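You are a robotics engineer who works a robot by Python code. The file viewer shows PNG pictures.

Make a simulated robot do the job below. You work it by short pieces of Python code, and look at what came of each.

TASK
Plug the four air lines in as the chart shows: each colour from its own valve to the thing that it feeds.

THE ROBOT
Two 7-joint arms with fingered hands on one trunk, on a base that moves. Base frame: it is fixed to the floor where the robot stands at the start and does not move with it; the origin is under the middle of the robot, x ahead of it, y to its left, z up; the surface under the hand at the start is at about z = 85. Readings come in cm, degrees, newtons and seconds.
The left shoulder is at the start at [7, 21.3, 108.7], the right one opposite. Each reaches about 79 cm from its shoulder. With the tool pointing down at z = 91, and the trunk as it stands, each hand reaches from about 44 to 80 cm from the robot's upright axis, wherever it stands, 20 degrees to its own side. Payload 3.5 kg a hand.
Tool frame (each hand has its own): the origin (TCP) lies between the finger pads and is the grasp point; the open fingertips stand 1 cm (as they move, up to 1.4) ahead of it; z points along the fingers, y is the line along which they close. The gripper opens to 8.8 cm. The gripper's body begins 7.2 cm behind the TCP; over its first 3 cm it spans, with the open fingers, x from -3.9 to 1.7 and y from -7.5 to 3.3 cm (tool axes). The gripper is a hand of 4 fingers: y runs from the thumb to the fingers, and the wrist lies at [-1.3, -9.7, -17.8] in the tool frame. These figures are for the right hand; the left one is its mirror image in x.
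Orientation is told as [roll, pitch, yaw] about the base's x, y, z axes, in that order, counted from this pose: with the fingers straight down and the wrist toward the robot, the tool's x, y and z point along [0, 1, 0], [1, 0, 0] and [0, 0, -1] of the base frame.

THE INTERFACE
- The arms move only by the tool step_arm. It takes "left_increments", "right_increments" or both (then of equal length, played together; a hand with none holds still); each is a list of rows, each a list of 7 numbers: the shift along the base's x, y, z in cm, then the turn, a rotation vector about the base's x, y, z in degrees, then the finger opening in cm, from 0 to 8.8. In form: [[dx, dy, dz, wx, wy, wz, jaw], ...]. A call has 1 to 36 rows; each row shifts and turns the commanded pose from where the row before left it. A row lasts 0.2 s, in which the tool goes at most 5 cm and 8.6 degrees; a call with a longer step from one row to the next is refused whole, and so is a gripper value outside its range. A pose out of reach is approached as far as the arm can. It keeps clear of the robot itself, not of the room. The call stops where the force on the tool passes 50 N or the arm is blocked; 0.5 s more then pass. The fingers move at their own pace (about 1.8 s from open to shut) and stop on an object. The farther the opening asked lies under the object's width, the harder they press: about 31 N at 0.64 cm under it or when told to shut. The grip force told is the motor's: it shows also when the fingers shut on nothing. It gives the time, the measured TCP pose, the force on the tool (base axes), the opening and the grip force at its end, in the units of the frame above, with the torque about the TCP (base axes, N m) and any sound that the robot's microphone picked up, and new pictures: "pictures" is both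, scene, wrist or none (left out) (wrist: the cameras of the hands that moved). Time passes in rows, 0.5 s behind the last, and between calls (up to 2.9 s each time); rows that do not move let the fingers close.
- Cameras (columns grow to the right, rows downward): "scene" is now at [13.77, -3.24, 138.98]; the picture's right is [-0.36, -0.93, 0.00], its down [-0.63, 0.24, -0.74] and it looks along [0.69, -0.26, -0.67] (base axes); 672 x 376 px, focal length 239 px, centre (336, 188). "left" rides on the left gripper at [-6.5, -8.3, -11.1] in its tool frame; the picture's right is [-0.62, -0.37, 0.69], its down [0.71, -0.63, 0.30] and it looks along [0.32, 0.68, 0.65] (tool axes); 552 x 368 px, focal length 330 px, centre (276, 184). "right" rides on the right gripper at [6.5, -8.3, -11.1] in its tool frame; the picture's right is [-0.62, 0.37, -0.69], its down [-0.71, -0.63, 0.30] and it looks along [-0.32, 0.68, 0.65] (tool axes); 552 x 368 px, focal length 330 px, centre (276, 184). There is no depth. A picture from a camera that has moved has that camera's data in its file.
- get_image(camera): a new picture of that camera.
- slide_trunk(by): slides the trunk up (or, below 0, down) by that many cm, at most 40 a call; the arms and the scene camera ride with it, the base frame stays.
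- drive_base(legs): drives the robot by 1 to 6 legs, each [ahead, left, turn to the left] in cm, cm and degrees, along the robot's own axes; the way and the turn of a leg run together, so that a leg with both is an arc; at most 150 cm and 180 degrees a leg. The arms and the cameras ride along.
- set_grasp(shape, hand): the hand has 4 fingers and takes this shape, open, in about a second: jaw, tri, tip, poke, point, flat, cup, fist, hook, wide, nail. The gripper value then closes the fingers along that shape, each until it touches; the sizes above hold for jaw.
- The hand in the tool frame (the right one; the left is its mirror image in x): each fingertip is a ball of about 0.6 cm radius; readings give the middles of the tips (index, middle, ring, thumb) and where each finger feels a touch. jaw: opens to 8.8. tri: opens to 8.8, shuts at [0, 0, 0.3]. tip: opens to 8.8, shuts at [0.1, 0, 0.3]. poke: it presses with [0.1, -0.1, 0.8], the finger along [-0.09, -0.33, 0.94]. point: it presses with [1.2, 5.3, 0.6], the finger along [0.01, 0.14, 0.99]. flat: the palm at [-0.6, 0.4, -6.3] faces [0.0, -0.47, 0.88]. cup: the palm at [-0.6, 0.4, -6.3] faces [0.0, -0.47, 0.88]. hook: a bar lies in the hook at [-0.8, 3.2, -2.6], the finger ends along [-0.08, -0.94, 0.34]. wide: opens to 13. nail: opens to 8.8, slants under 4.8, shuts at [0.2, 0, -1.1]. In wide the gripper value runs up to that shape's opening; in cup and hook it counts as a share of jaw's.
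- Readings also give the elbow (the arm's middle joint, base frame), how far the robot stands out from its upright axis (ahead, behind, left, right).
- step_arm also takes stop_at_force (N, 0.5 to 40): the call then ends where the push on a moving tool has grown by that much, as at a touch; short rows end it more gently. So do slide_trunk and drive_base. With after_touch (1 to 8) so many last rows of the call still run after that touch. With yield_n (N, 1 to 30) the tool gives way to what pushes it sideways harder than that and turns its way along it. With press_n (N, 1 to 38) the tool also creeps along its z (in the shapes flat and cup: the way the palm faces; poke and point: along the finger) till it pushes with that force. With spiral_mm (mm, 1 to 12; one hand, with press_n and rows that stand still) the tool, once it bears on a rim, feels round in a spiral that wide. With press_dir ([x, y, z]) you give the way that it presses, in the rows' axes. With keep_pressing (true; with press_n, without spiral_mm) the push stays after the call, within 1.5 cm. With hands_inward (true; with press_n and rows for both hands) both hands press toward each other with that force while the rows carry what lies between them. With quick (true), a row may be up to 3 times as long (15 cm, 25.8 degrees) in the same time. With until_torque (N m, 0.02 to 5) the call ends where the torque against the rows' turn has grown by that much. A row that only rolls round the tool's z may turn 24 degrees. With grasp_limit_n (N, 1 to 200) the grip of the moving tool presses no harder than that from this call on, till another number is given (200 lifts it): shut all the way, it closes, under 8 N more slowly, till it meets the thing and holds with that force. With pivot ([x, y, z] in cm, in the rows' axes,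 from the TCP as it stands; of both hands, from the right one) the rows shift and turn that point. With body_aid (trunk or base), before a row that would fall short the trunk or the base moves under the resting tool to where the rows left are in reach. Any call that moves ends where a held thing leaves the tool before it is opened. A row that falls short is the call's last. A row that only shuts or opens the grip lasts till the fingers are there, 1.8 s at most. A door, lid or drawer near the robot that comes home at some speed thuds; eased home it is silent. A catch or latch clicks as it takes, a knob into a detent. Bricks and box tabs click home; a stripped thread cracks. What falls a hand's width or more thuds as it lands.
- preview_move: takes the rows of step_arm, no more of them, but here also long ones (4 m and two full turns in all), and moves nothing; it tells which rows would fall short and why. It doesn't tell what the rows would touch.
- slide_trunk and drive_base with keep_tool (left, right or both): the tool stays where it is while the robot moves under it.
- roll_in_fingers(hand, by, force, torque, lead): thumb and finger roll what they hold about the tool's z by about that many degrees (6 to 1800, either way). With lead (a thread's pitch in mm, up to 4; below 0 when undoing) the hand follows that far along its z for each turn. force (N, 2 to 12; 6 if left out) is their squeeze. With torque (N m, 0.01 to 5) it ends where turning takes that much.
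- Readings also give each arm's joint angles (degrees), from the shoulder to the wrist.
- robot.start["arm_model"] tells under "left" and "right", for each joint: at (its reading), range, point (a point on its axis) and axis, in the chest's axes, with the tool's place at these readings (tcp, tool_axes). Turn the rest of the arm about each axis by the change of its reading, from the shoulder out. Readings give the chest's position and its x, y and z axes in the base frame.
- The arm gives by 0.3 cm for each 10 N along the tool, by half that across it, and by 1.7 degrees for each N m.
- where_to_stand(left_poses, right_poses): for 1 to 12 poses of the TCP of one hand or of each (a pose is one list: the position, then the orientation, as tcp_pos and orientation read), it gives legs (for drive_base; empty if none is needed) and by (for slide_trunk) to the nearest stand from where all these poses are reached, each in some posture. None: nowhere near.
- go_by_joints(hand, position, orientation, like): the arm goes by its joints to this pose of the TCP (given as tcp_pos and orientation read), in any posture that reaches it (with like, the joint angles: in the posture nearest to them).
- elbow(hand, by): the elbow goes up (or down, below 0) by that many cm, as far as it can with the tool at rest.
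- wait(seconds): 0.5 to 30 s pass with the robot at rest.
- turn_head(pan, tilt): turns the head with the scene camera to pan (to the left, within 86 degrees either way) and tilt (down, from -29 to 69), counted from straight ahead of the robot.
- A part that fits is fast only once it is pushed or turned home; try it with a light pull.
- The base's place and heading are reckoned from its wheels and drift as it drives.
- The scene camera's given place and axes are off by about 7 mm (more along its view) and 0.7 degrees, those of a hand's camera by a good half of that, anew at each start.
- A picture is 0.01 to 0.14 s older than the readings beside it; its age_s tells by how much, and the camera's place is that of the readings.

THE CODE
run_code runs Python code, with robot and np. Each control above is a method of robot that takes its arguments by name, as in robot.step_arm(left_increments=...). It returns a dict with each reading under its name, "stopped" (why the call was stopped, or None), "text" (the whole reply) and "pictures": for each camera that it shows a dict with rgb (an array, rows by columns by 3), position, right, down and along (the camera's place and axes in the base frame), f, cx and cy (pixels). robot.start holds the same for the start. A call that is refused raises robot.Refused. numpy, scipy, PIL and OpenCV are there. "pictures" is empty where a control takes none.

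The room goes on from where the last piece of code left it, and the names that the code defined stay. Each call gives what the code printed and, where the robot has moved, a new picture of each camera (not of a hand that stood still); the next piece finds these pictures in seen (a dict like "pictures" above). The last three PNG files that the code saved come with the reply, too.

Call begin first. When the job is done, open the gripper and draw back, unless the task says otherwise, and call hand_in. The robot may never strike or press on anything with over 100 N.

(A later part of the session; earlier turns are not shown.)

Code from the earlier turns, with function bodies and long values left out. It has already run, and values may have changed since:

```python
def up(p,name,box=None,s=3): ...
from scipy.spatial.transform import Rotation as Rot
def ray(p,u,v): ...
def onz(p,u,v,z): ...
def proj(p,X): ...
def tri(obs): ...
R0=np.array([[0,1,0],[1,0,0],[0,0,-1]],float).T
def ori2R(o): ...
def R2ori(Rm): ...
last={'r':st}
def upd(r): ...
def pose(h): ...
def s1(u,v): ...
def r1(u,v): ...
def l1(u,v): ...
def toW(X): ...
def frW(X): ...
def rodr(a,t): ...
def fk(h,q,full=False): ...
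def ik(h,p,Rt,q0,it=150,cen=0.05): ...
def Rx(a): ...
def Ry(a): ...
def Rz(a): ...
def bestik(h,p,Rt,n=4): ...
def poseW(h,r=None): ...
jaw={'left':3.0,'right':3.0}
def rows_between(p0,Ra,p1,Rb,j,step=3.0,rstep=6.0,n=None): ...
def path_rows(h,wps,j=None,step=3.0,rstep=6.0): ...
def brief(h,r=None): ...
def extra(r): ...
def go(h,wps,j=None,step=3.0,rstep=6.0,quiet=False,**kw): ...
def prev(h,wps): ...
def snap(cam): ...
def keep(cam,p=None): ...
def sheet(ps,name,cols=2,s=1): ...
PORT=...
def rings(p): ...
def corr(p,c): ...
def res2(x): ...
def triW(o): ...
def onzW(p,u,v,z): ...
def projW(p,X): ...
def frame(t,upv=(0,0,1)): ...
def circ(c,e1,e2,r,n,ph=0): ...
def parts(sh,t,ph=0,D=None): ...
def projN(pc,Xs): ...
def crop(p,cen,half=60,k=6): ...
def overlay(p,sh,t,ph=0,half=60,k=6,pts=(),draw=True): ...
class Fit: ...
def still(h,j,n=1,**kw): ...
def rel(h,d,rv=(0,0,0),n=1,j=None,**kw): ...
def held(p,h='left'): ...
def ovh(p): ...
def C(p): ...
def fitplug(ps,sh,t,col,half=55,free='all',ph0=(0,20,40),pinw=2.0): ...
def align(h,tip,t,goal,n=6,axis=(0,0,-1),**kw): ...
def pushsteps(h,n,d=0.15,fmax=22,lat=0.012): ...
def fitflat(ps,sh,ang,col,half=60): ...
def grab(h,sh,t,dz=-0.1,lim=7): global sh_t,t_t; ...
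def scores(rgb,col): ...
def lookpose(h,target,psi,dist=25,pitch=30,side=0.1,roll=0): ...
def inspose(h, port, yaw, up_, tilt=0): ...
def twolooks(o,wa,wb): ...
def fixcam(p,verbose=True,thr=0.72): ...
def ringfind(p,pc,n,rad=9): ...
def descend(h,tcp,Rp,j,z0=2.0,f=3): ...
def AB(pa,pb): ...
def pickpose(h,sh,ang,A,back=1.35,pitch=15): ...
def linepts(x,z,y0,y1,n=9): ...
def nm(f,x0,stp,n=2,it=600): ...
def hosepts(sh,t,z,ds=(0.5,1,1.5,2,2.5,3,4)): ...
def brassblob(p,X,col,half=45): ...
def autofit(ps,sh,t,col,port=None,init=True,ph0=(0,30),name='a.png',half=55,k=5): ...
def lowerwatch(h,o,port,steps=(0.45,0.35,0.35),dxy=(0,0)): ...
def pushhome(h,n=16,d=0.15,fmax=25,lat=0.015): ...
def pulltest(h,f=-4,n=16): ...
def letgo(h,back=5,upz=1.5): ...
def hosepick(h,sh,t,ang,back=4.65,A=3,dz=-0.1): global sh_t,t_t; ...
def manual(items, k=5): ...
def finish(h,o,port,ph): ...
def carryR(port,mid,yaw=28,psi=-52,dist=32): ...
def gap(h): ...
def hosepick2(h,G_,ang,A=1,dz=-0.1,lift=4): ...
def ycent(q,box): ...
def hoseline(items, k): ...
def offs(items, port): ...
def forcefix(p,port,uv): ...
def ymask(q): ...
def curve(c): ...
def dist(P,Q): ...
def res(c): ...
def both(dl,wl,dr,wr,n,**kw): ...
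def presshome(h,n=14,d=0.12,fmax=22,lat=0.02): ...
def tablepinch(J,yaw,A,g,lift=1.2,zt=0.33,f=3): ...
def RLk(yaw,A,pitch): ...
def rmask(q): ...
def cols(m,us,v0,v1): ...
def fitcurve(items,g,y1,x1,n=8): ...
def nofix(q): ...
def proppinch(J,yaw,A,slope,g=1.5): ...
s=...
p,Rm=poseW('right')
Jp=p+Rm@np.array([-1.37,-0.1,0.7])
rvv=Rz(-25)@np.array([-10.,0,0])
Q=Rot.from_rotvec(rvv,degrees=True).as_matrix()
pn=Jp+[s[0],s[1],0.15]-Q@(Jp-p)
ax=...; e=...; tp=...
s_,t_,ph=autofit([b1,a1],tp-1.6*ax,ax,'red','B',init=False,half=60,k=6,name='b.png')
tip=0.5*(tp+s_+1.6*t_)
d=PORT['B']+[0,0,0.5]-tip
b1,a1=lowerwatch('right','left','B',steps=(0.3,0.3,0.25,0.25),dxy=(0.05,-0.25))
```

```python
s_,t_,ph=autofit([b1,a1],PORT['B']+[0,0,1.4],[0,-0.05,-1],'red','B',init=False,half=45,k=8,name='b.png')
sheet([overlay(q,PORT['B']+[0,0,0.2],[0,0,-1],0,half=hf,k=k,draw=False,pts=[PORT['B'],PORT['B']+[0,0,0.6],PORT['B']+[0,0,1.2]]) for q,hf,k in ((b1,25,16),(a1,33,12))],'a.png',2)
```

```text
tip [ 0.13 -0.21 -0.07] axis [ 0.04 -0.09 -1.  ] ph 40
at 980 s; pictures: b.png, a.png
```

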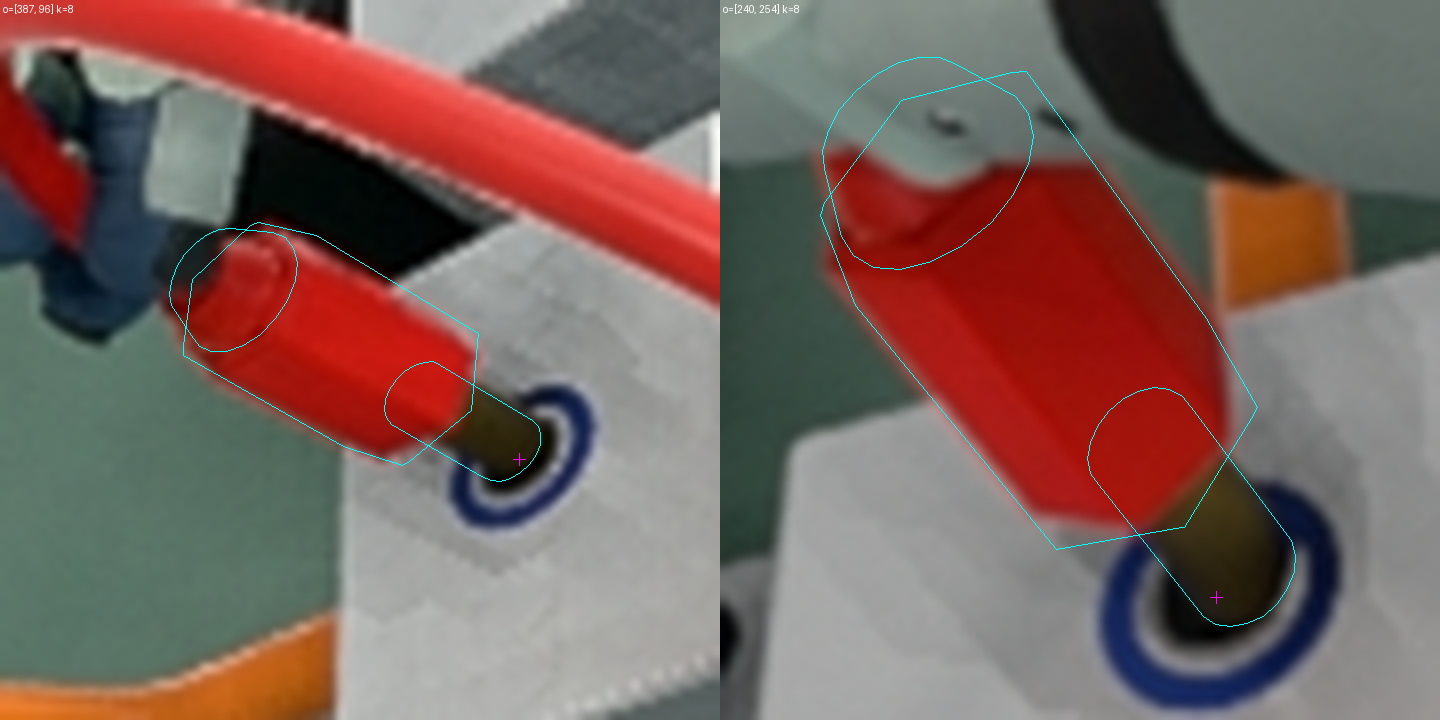

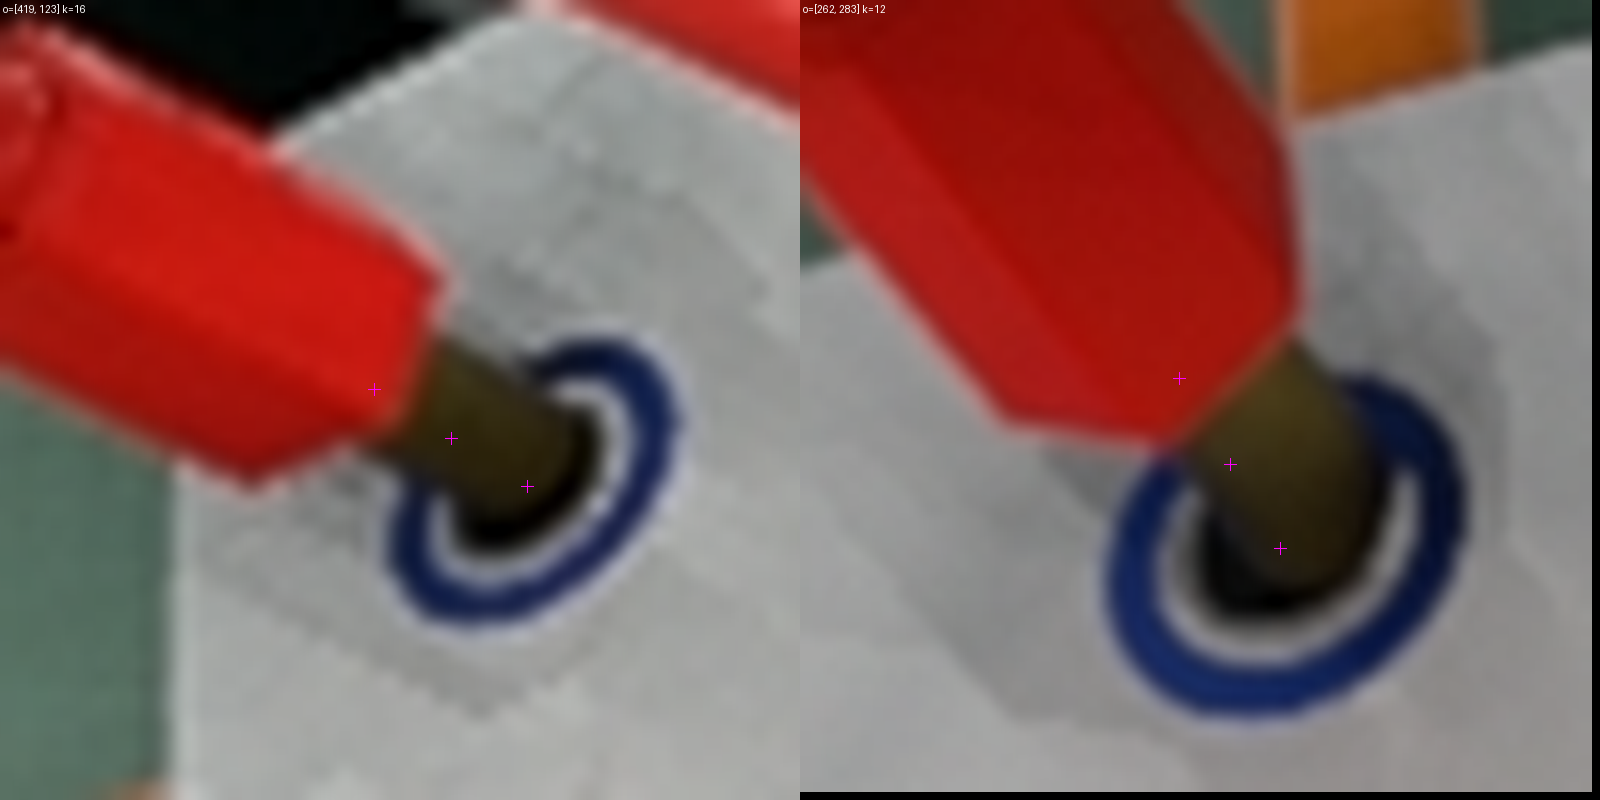

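```python
rel('right',[0,0,0.5],n=2)
rel('right',[-0.07,0.2,0],n=2)
upd(robot.wait(seconds=0.6))
b1=fixcam(keep('left'));a1=fixcam(keep('right'));gap('right')
sheet([overlay(q,PORT['B']+[0,0,0.2],[0,0,-1],0,half=hf,k=k,draw=False,pts=[PORT['B'],PORT['B']+[0,0,0.6],PORT['B']+[0,0,1.2]]) for q,hf,k in ((b1,25,16),(a1,33,12))],'a.png',2)
```

```text
right p [ 82.28 -20.95  96.61] ori [ 75.8  -3.7 -24.1] F [ 0.09  0.04 -0.5 ] M [-0.03 -0.    0.05] w 0.02 g 3.9 q [ 81.  37.  59.  68. -27.   7.  -4.] stop None
   > stops so far: 1, the hardest at 70 N
right p [ 82.28 -20.73  96.56] ori [ 75.8  -3.8 -24.1] F [ 0.1 -0.5 -0.5] M [-0.01 -0.02 -0.03] w 0.02 g 3.1 q [ 81.  37.  59.  68. -27.   7.  -5.] stop None
   > stops so far: 1, the hardest at 70 N
left [('B', [-0.8, -0.6], 0.81), ('M', [-1.0, -0.4], 0.92)]
right [('B', [0.8, -1.2], 0.82)]
gaps [1.07 1.53] [[0.84, 0.15, 0.44], [-0.82, 0.61, 0.74], [0.02, -0.92, 0.49]]
at 983 s; pictures: scene, right, a.png
```

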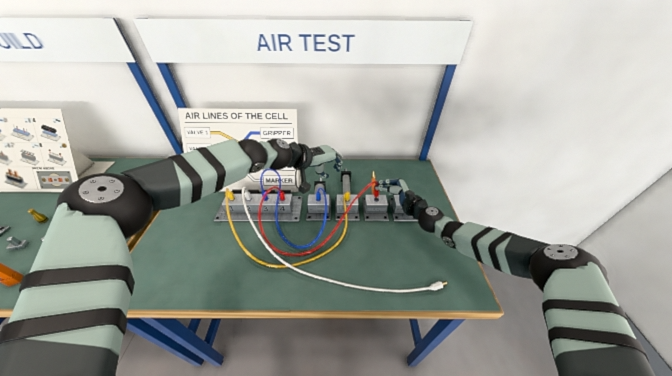

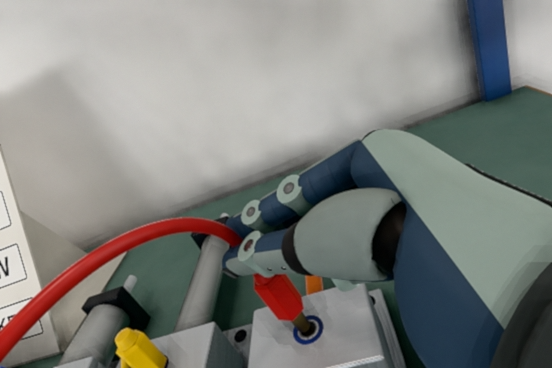

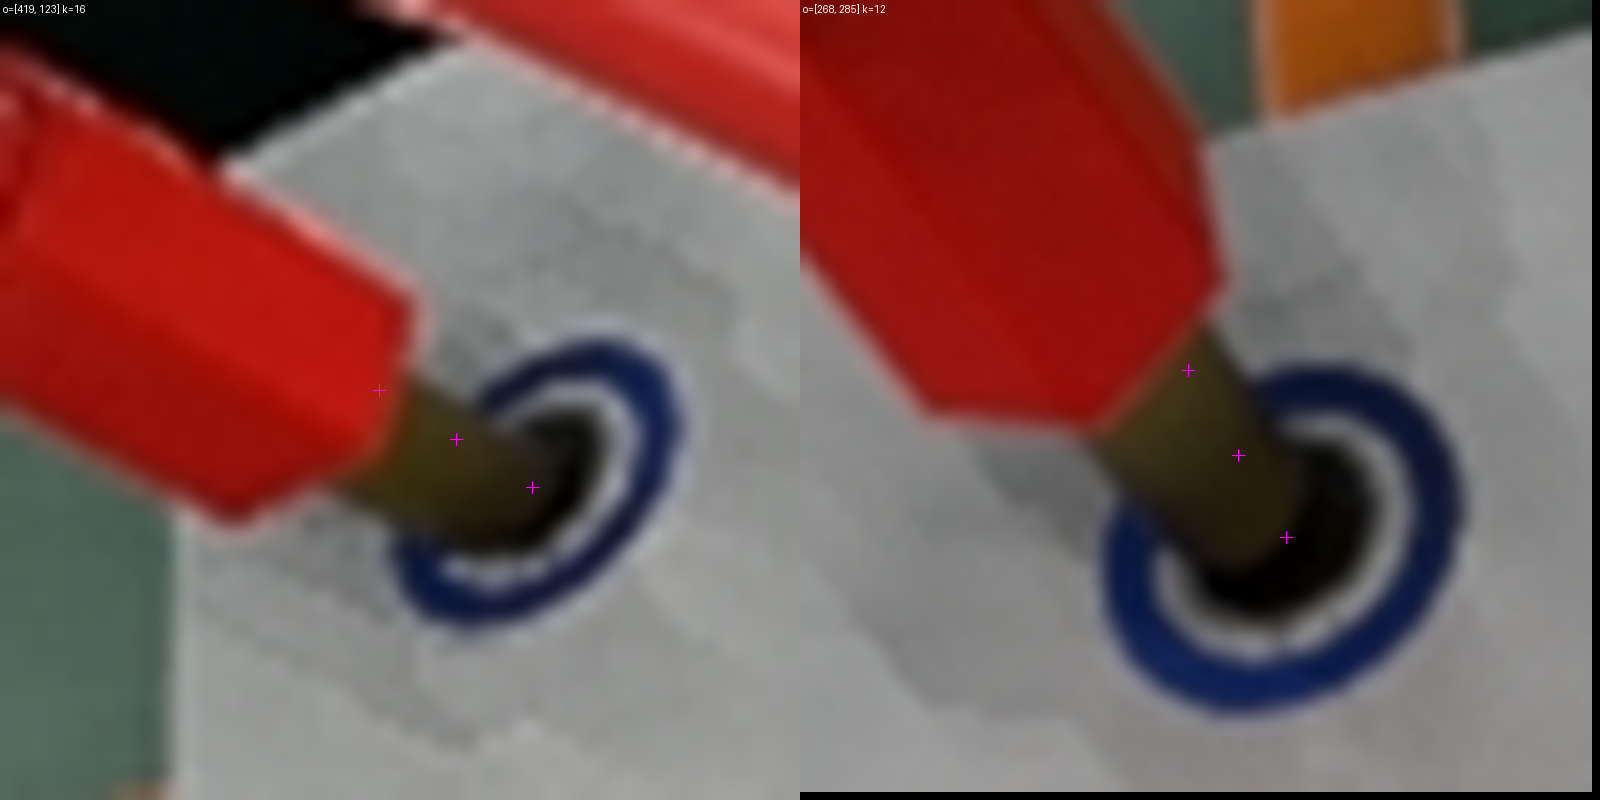

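```python
rel('right',[0,-0.12,0],n=1)
b1,a1=lowerwatch('right','left','B',steps=(0.2,0.2,0.2,0.2),dxy=(0,-0.05));gap('right');print(last['r']['right_grip_force'])
sheet([overlay(q,PORT['B']+[0,0,0.2],[0,0,-1],0,half=hf,k=k,draw=False,pts=[PORT['B'],PORT['B']+[0,0,0.6],PORT['B']+[0,0,1.2]]) for q,hf,k in ((b1,25,16),(a1,33,12))],'b.png',2)
```

```text
right p [ 82.21 -20.83  96.71] ori [ 75.9  -3.9 -24.2] F [ 0.21 -0.24 -0.9 ] M [-0.01 -0.    0.03] w 0.02 g 3.4 q [ 81.  37.  59.  68. -27.   7.  -5.] stop None
   > stops so far: 1, the hardest at 70 N
[ 82.28 -20.87  96.46] [ 0.05 -0.13  0.09] 
[ 82.31 -21.02  96.09] [ 0.   -0.03 -0.65] 
[ 82.27 -20.89  96.05] [0.15 0.29 0.06] 
[ 82.32 -20.89  95.94] [-0.05 -0.04  2.12] 
left [('B', [-0.8, -0.4], 0.78), ('M', [-0.8, -0.6], 0.88)]
right [('B', [2.2, -1.8], 0.76)]
gaps [1.01 1.48] [[0.95, 0.21, 0.39], [-0.63, 0.68, 0.54], [0.07, -0.8, 0.48]]
5.4
at 990 s; pictures: scene, right, a.png, b.png
```

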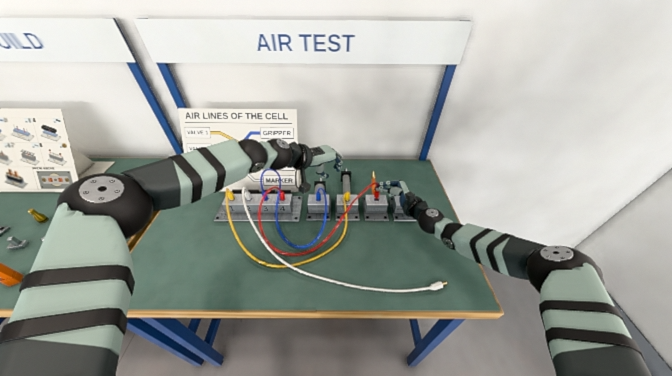

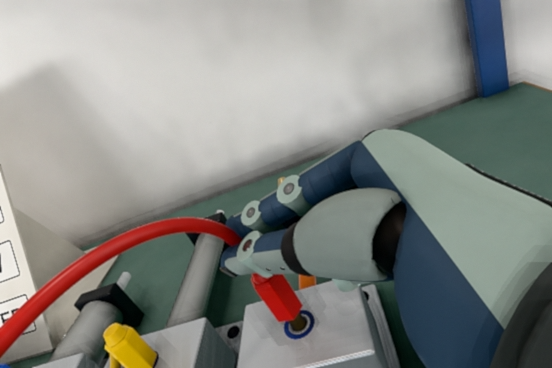

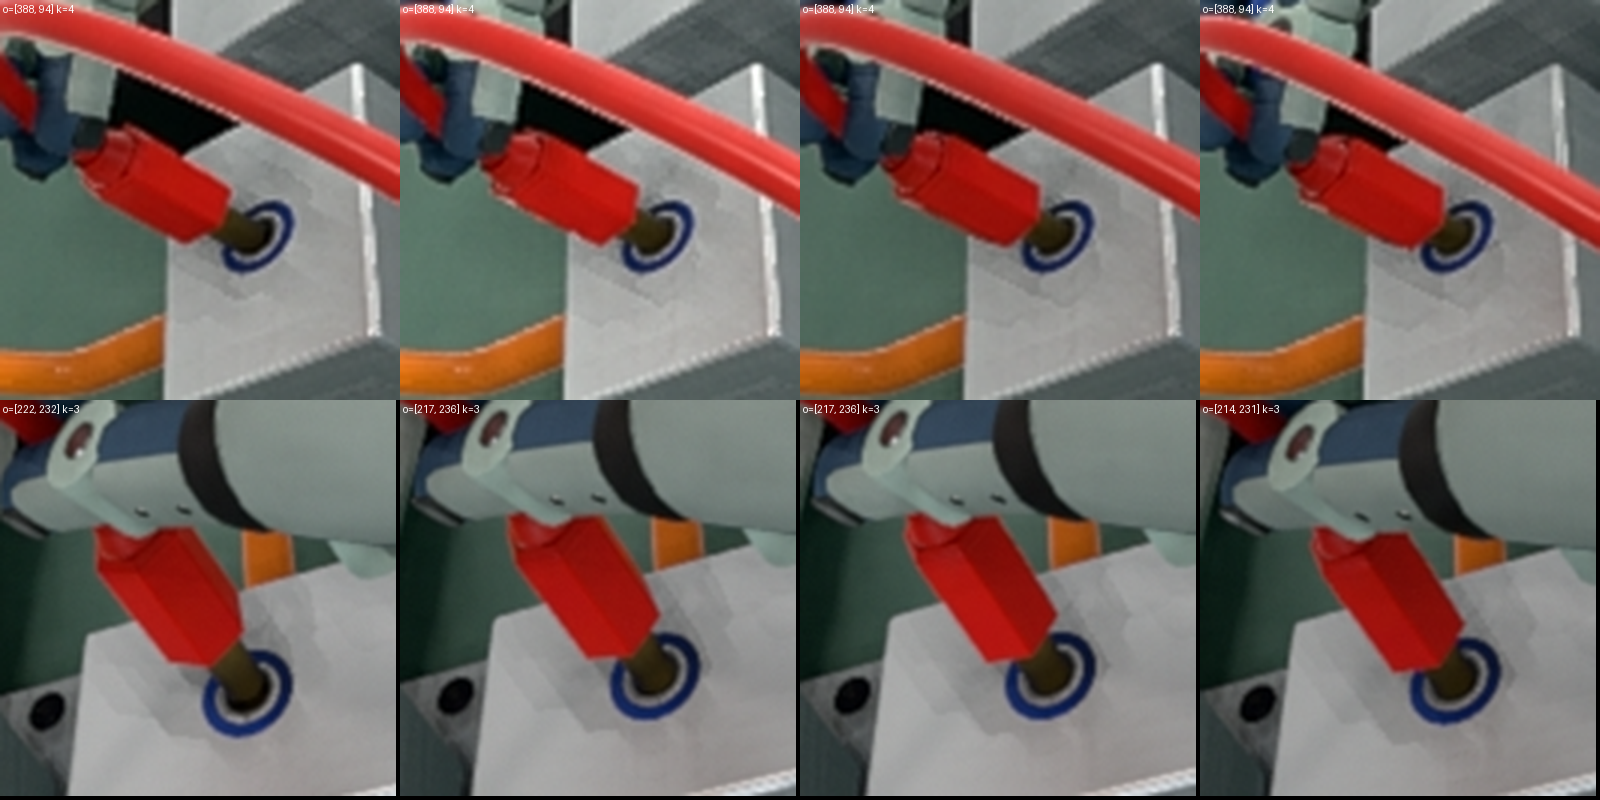

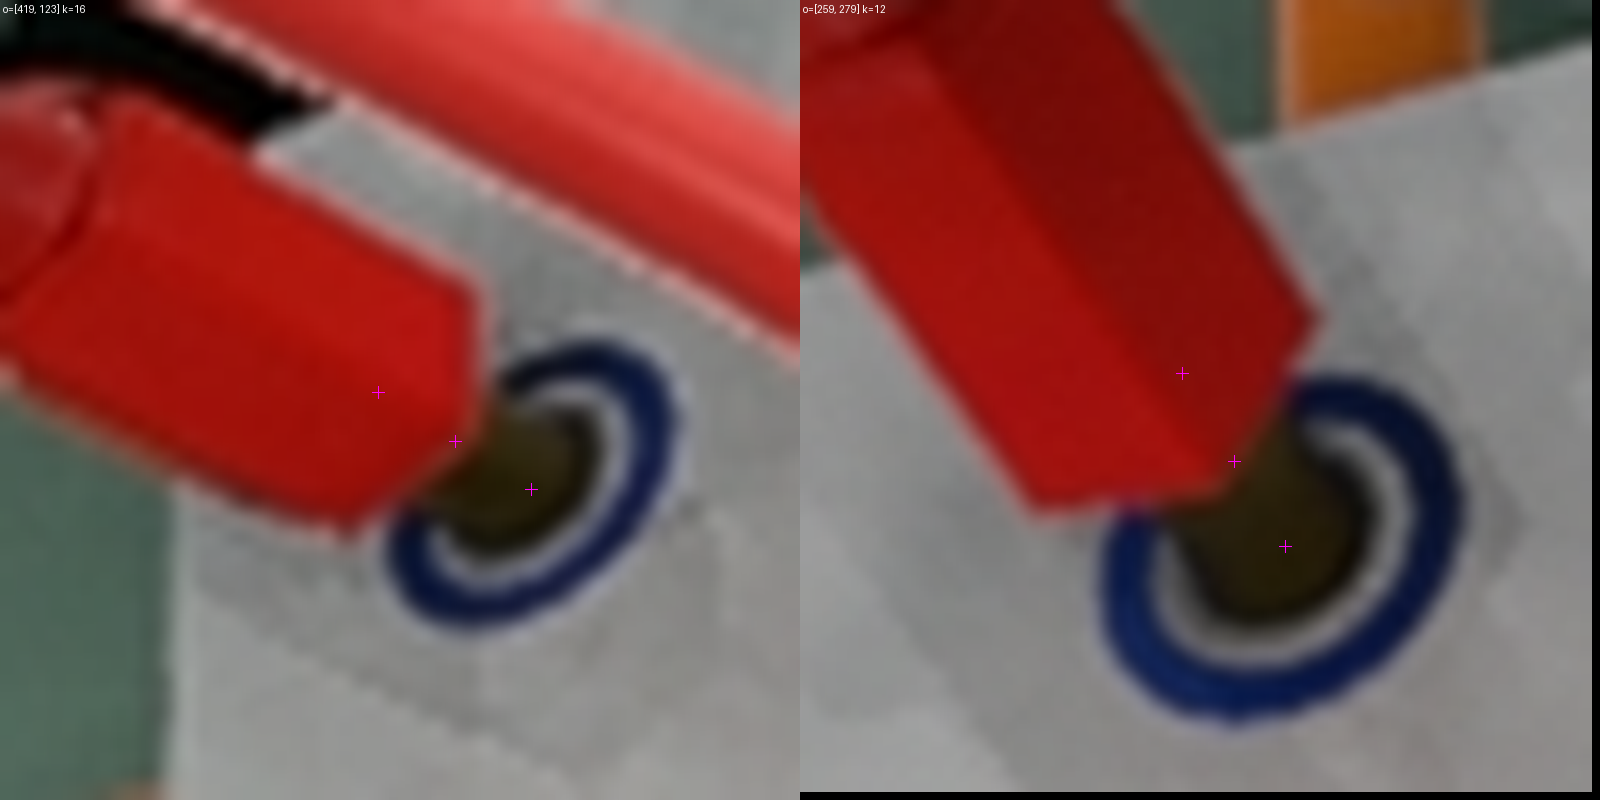

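```python
s_,t_,ph=autofit([b1,a1],PORT['B']+[0,0,1.15],[0,-0.05,-1],'red','B',init=False,half=45,k=8,name='b.png')
off=(s_-3.25*t_-PORT['B']);print('J off',off,'shoulder',s_-PORT['B'])
rel('right',[-0.6*off[0],-0.6*off[1],0],n=2)
still('right',0,3,grasp_limit_n=12);gap('right')
ims=[];ims2=[]
for i in range(4):
    r=pushsteps('right',2,d=0.13,fmax=7,lat=0.02);gap('right')
    b_=keep('left');a_=keep('right')
    ims.append(overlay(b_,PORT['B']+[0,0,2.2],[0,0,-1],half=55,k=4,draw=False));ims2.append(overlay(a_,PORT['B']+[0,0,2],[0,0,-1],half=73,k=3,draw=False))
    f=np.array(r['right_fingertips'])
    if toW(r['right_mean force'])[2]>6 or f[1,1]-f[3,1]<1.1: break
sheet(ims+ims2,'a.png',len(ims))
```

```text
tip [ 0.34  0.14 -0.47] axis [ 0.11 -0.02 -0.99] ph 35
J off [-0.22  0.22  4.35] shoulder [0.15 0.17 1.12]
right p [ 82.39 -21.12  95.91] ori [ 75.9  -3.8 -24.2] F [0.2  0.84 0.9 ] M [ 0.01 -0.02 -0.02] w 0.02 g 3.9 q [ 80.  36.  59.  66. -28.   6.  -4.] stop None
   > stops so far: 1, the hardest at 70 N
right p [ 82.38 -21.11  95.96] ori [ 75.9  -3.9 -24.2] F [-0.75  0.78  1.9 ] M [-0.01 -0.02 -0.02] w 0.02 g 5.6 q [ 80.  36.  59.  66. -28.   6.  -4.] stop None
   > left_mean force: [-0.03, -0.21, -0.13]
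   > right_mean force: [0.15, -0.02, 0.51]
   > stops so far: 1, the hardest at 70 N
gaps [1.21 1.47] [[0.86, 0.31, 0.33], [-0.72, 0.57, 0.71], [0.13, -0.9, 0.45]]
0 [ 82.36 -21.    95.68] [0.69 0.39 2.38] 0.02 8.1 [] 
1 [ 82.44 -20.98  95.61] [0.09 0.4  3.32] 0.02 9.8 [] 
gaps [1.2  1.42] [[0.73, 0.18, 0.27], [-0.63, 0.4, 0.72], [0.21, -1.02, 0.56]]
0 [ 82.44 -21.2   95.38] [0.42 0.22 1.96] 0.02 11.7 [] 
1 [ 82.46 -21.11  95.43] [ 0.5  -0.08  3.76] 0.02 12.1 [] 
gaps [1.14 1.39] [[1.14, 0.21, 0.36], [-0.68, 0.46, 0.63], [0.24, -0.93, 0.44]]
0 [ 82.49 -21.11  95.13] [0.6  0.43 2.65] 0.02 11.6 [] 
1 [ 82.46 -21.12  95.1 ] [ 0.79 -0.    2.46] 0.02 11.7 [] 
gaps [1.01 1.24] [[1.07, 0.23, 0.43], [-0.68, 0.46, 0.63], [0.42, -0.78, 0.38]]
0 [ 82.4  -20.99  95.09] [ 0.03 -0.58  4.37] 0.02 13.0 [] 
1 [ 82.4  -21.14  94.99] [ 0.71 -0.04  6.1 ] 0.02 12.3 [] 
gaps [0.99 1.22] [[1.07, 0.23, 0.43], [-0.68, 0.46, 0.63], [0.33, -0.76, 0.47]]
at 999 s; pictures: scene, right, b.png, a.png
```

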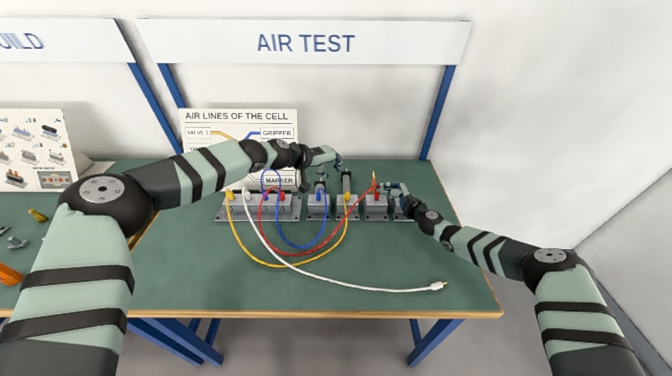

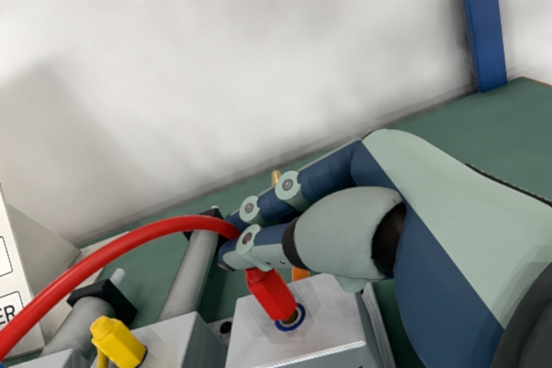

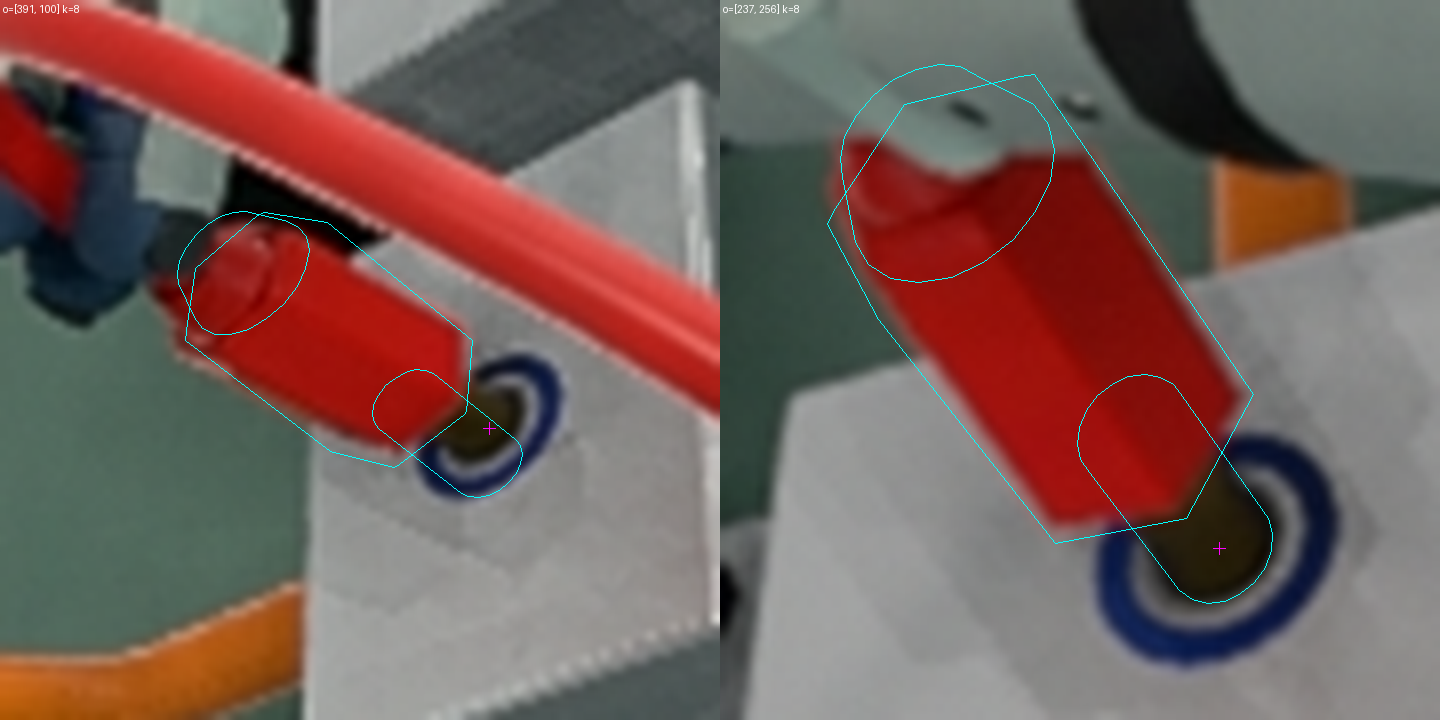

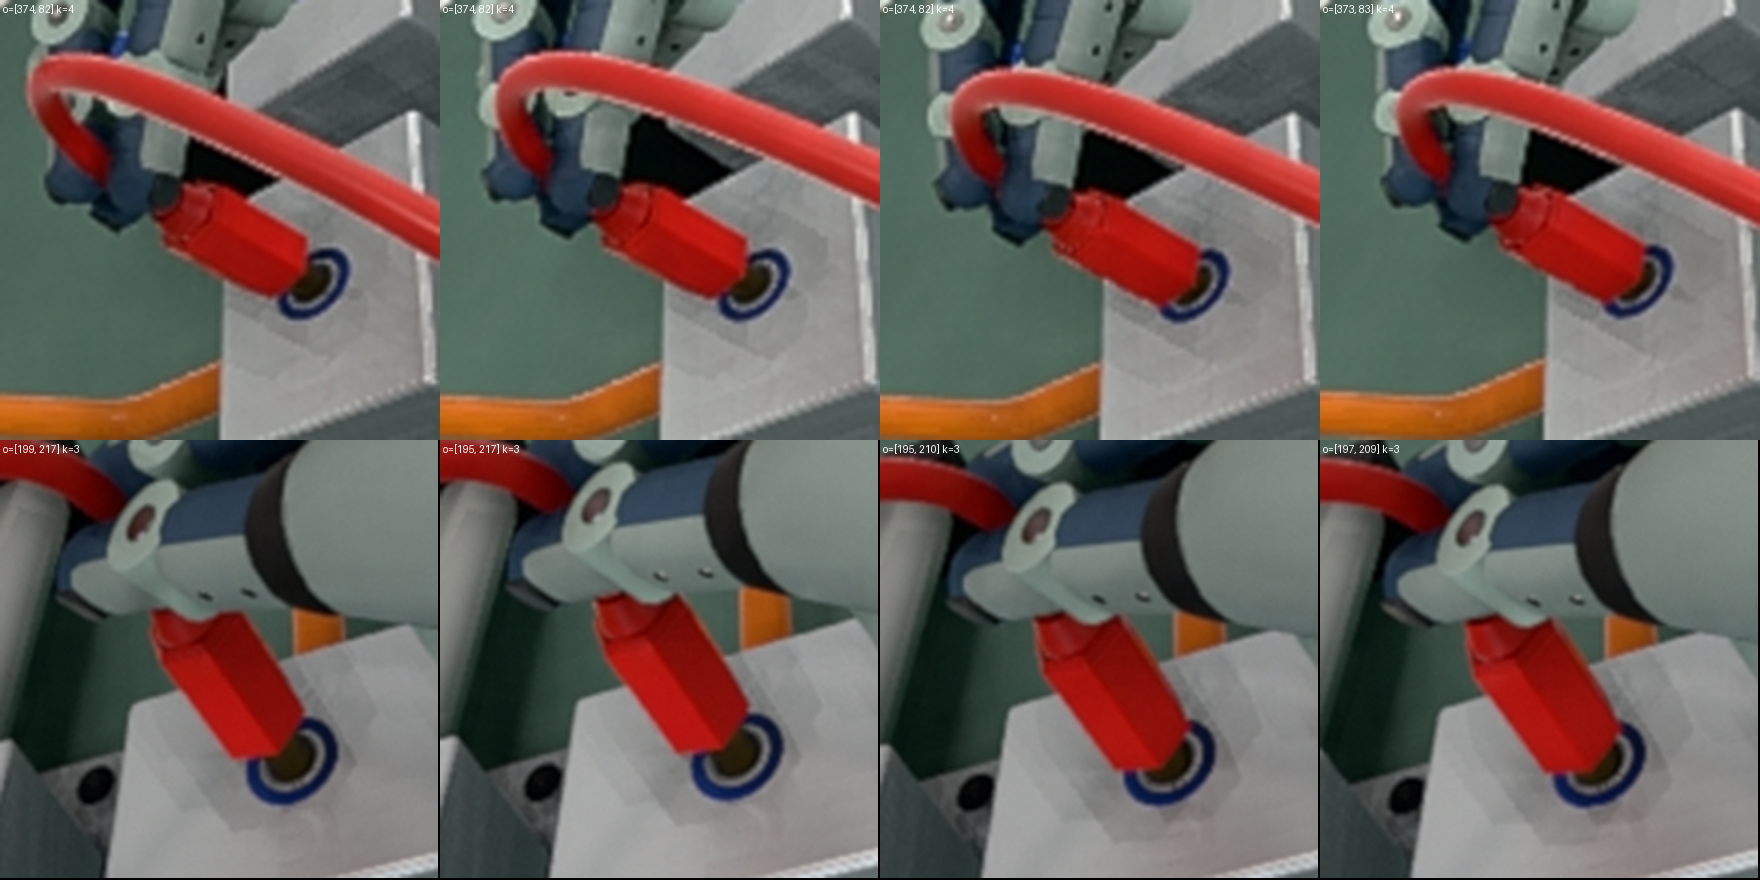

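```python
rel('right',[0,0,0.3],n=2)
jaw['right']=2.6
upd(robot.step_arm(right_increments=[[0,0,0,0,0,0,2.6]]*2))
p,Rm=poseW('right');rel('right',-Rm[:,2]*3.5+[0,0,2.0],n=6)
upd(robot.wait(seconds=0.5))
b1=fixcam(keep('left'));a1=fixcam(keep('right'))
sheet([overlay(q,PORT['B']+[0,0,1.5],[0,0,-1],0,half=hf,k=k,draw=False,pts=[PORT['B'],PORT['B']+[0,0,3.95]]) for q,hf,k in ((b1,57,7),(a1,66,6))],'a.png',2)
```

```text
right p [ 82.48 -21.    95.09] ori [ 75.9  -3.8 -24.1] F [ 0.23 -0.56  2.2 ] M [-0.03 -0.02 -0.01] w 0.02 g 11.9 q [ 78.  35.  59.  64. -29.   6.  -4.] stop None
   > right_touch: [-, [-0.95, 0.05, 0.64], -, -]
   > stops so far: 1, the hardest at 70 N
right p [ 80.97 -24.06  98.04] ori [ 75.8  -3.7 -24.2] F [ 0.56 -0.85 -0.3 ] M [0.01 0.02 0.02] w 2.54 g 0.0 q [ 84.  43.  57.  73. -28.   6.  -5.] stop None
   > stops so far: 1, the hardest at 70 N
left [('M', [0.6, -1.4], 0.91)]
right []
at 1003 s; pictures: scene, right, a.png
```

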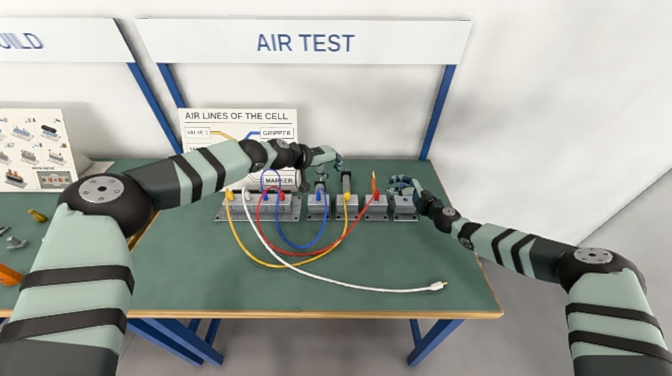

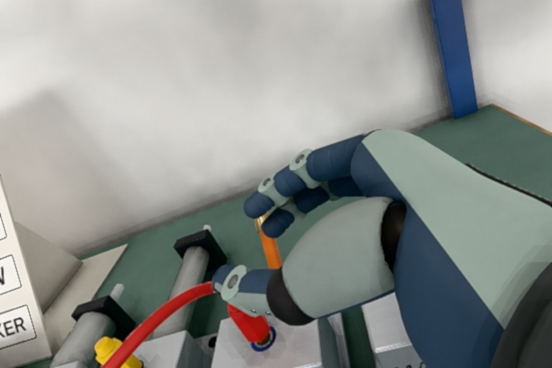

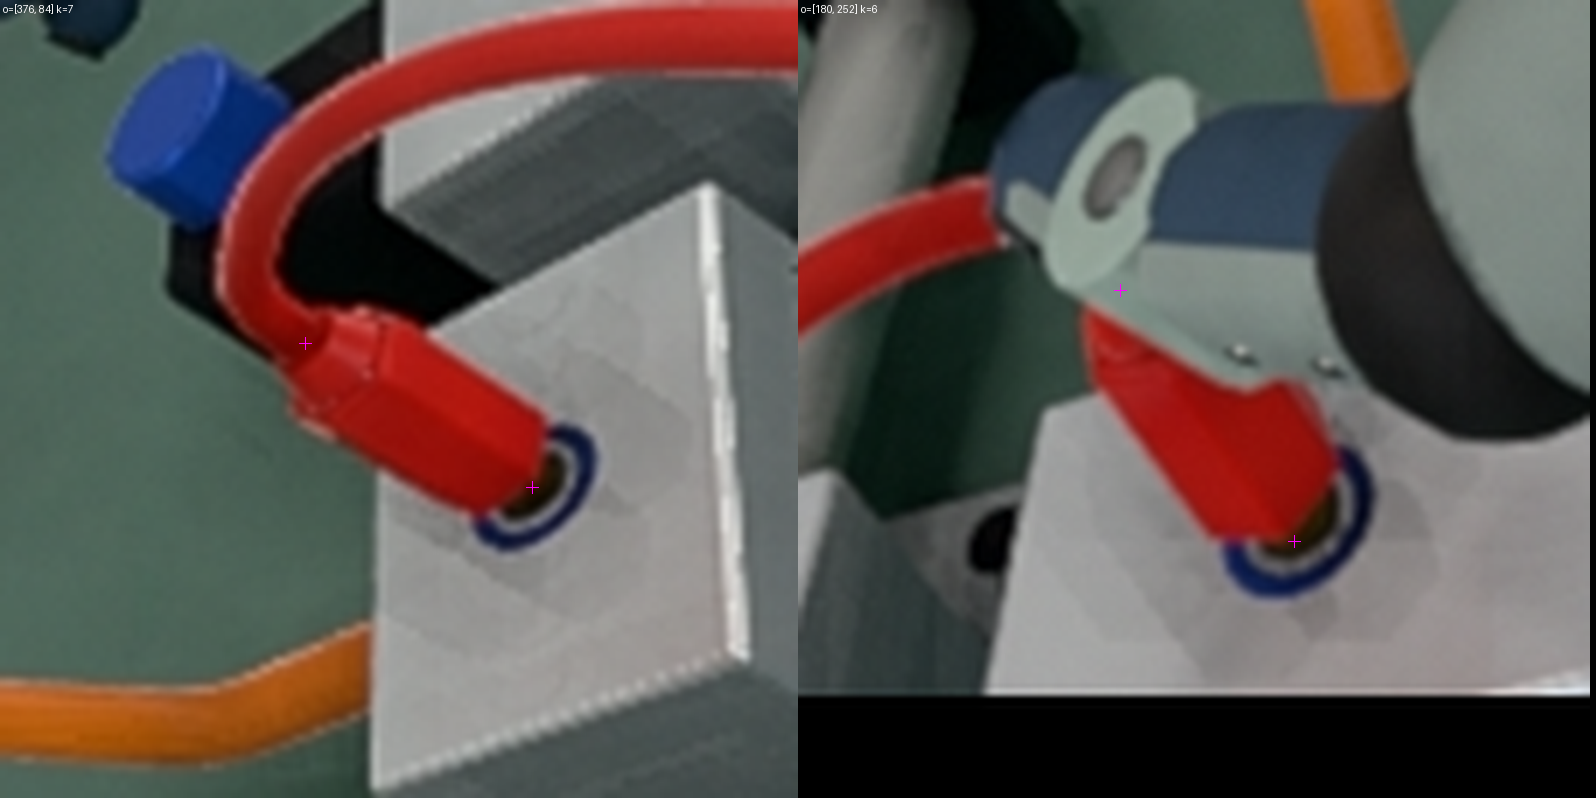

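```python
Rv=Rz(25)@R0
wp=[(np.array([81.5,-25,101.]),Rz(-5)@Rx(40)@R0),(PORT['B']+[0.3,-0.5,9.0],Rv),(PORT['B']+[0,0,7.3],Rv)]
prev('right',wp+[(PORT['B']+[0,0,2.5],Rv)])
go('right',wp,step=1.2,rstep=5,j=1.0,grasp_limit_n=20,quiet=True)
jaw['right']=0.3
upd(robot.step_arm(right_increments=[[0,0,0,0,0,0,0.3]]*3));gap('right');brief('right')
b1=fixcam(keep('left'));a1=fixcam(keep('right'))
p,Rm=poseW('right');ft=np.array(last['r']['right_fingertips'])[[0,1,3]]
sheet([overlay(q,PORT['B']+[0,0,4.3],[0,0,-1],15,half=hf,k=k,draw=False,pts=[PORT['B'],PORT['B']+[0,0,4.0]]+[p+Rm@f for f in ft]) for q,hf,k in ((b1,57,7),(a1,66,6))],'a.png',2)
```

```text
every row is in reach
right fingertips at the last pose, as now bent (base frame): [[70.2, -49.2, 92.1], [70.2, -50.6, 92.1], [67.8, -52.2, 97.0], [66.3, -50.2, 92.1]]
gaps [1.55 1.55] [[0.67, 0.75, 0.37], [-0.7, 0.75, 0.3], [0.02, -0.8, 0.25]]
right p [ 82.13 -20.53  97.31] ori [ 0.1  0.3 25.1] F [-0.61 -0.36 -0.2 ] M [-0.02  0.02 -0.03] w 0.32 g 0.2 q [111.   8.  23.  52.   7. -26. -36.] stop None
left [('M', [-0.4, 0.8], 0.92)]
right []
at 1010 s; pictures: scene, right, a.png
```

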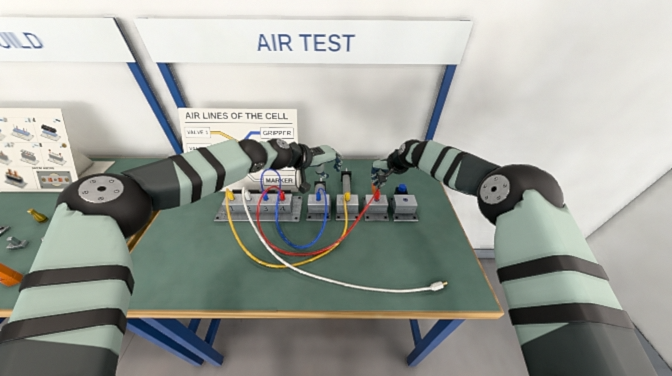

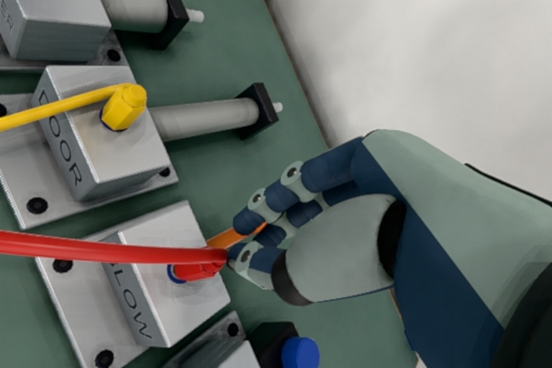

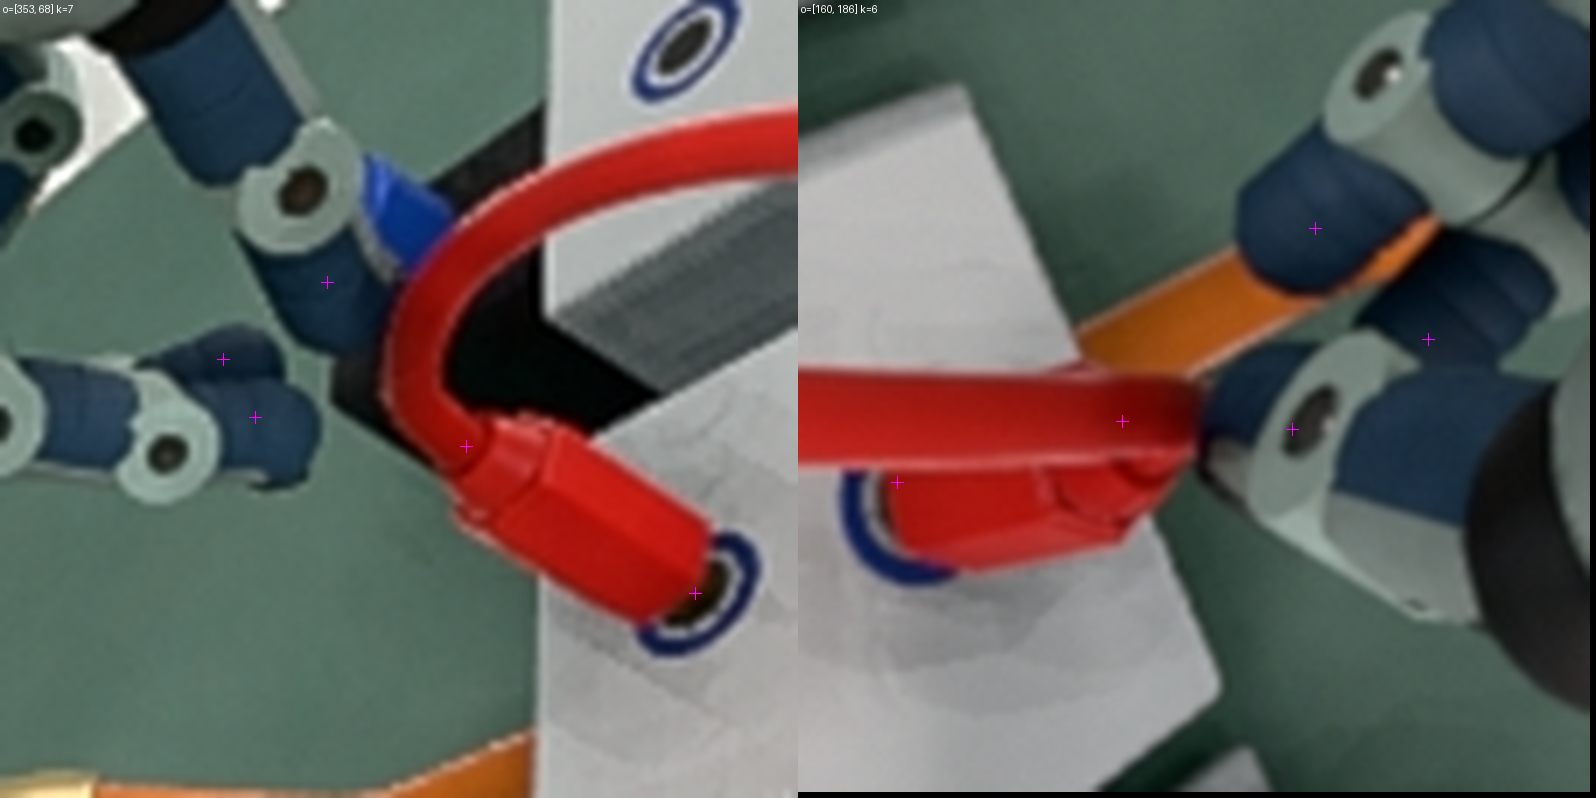

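```python
Bh=onzW(nofix(a1),160+(922-798)/6,186+497/6,90.07);print('port in hand frame',Bh-PORT['B'])
Dh=onzW(nofix(a1),116,113,90.07);print('D',Dh-PORT['D'])
dlt=(Bh-PORT['B'])*[1,1,0]
Rv=Rz(42)@R0
ft=np.array(last['r']['right_fingertips'])[[0,1,3]]
A_=2*(ft[1:,:2]-ft[0,:2]);cc=np.linalg.solve(A_,(ft[1:,:2]**2).sum(1)-(ft[0,:2]**2).sum());print('pocket',cc)
tg=PORT['B']+dlt+[0,0,6.2]-Rv@np.r_[cc,0]
prev('right',[(tg,Rv),(tg-[0,0,3.5],Rv)])
go('right',[(tg+[0,0,1],Rv),(tg,Rv)],step=0.5,rstep=4)
p,_=poseW('right');e=tg-p
r=rel('right',[0.7*e[0],0.7*e[1],-2.0],n=12,stop_at_force=2)
b1=fixcam(keep('left'));a1=fixcam(keep('right'))
sheet([overlay(q,PORT['B']+[0,0,3],[0,0,-1],15,half=hf,k=k,draw=False,pts=[PORT['B'],PORT['B']+[0,0,4.0]]) for q,hf,k in ((b1,44,9),(a1,66,6))],'a.png',2)
```

```text
port in hand frame [ 0.19 -0.25 -0.  ]
D [ 0.36  0.14 -0.  ]
pocket [-0.01  0.13]
every row is in reach
right fingertips at the last pose, as now bent (base frame): [[68.7, -49.5, 92.4], [69.3, -50.8, 92.4], [68.4, -52.6, 97.4], [67.5, -50.7, 92.5]]
right p [ 82.21 -20.91  96.22] ori [-0.3 -0.2 42.4] F [-0.3  -0.34 -0.2 ] M [ 0.01  0.   -0.01] w 0.32 g 0.1 q [104.   9.  22.  40.  -5. -39. -47.] stop None
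   > stops so far: 1, the hardest at 70 N
right p [ 82.29 -21.1   95.76] ori [-0.3 -0.1 42.4] F [-0.69  0.37 -0.5 ] M [ 0.03 -0.01  0.02] w 0.32 g 0.0 q [103.   9.  22.  39.  -5. -39. -47.] stop stopped in row 5 (right hand): the force on the tool changed by as much as was asked; the commanded pose now lies on the row's line, as far along as the tool got
   > stops so far: 1, the hardest at 70 N
   > stopped in row 5 (right hand): the force on the tool changed by as much as was asked; the commanded pose now lies on the row's line, as far along as the tool got
left [('M', [-0.4, 0.6], 0.91)]
right []
at 1014 s; pictures: scene, right, a.png
```

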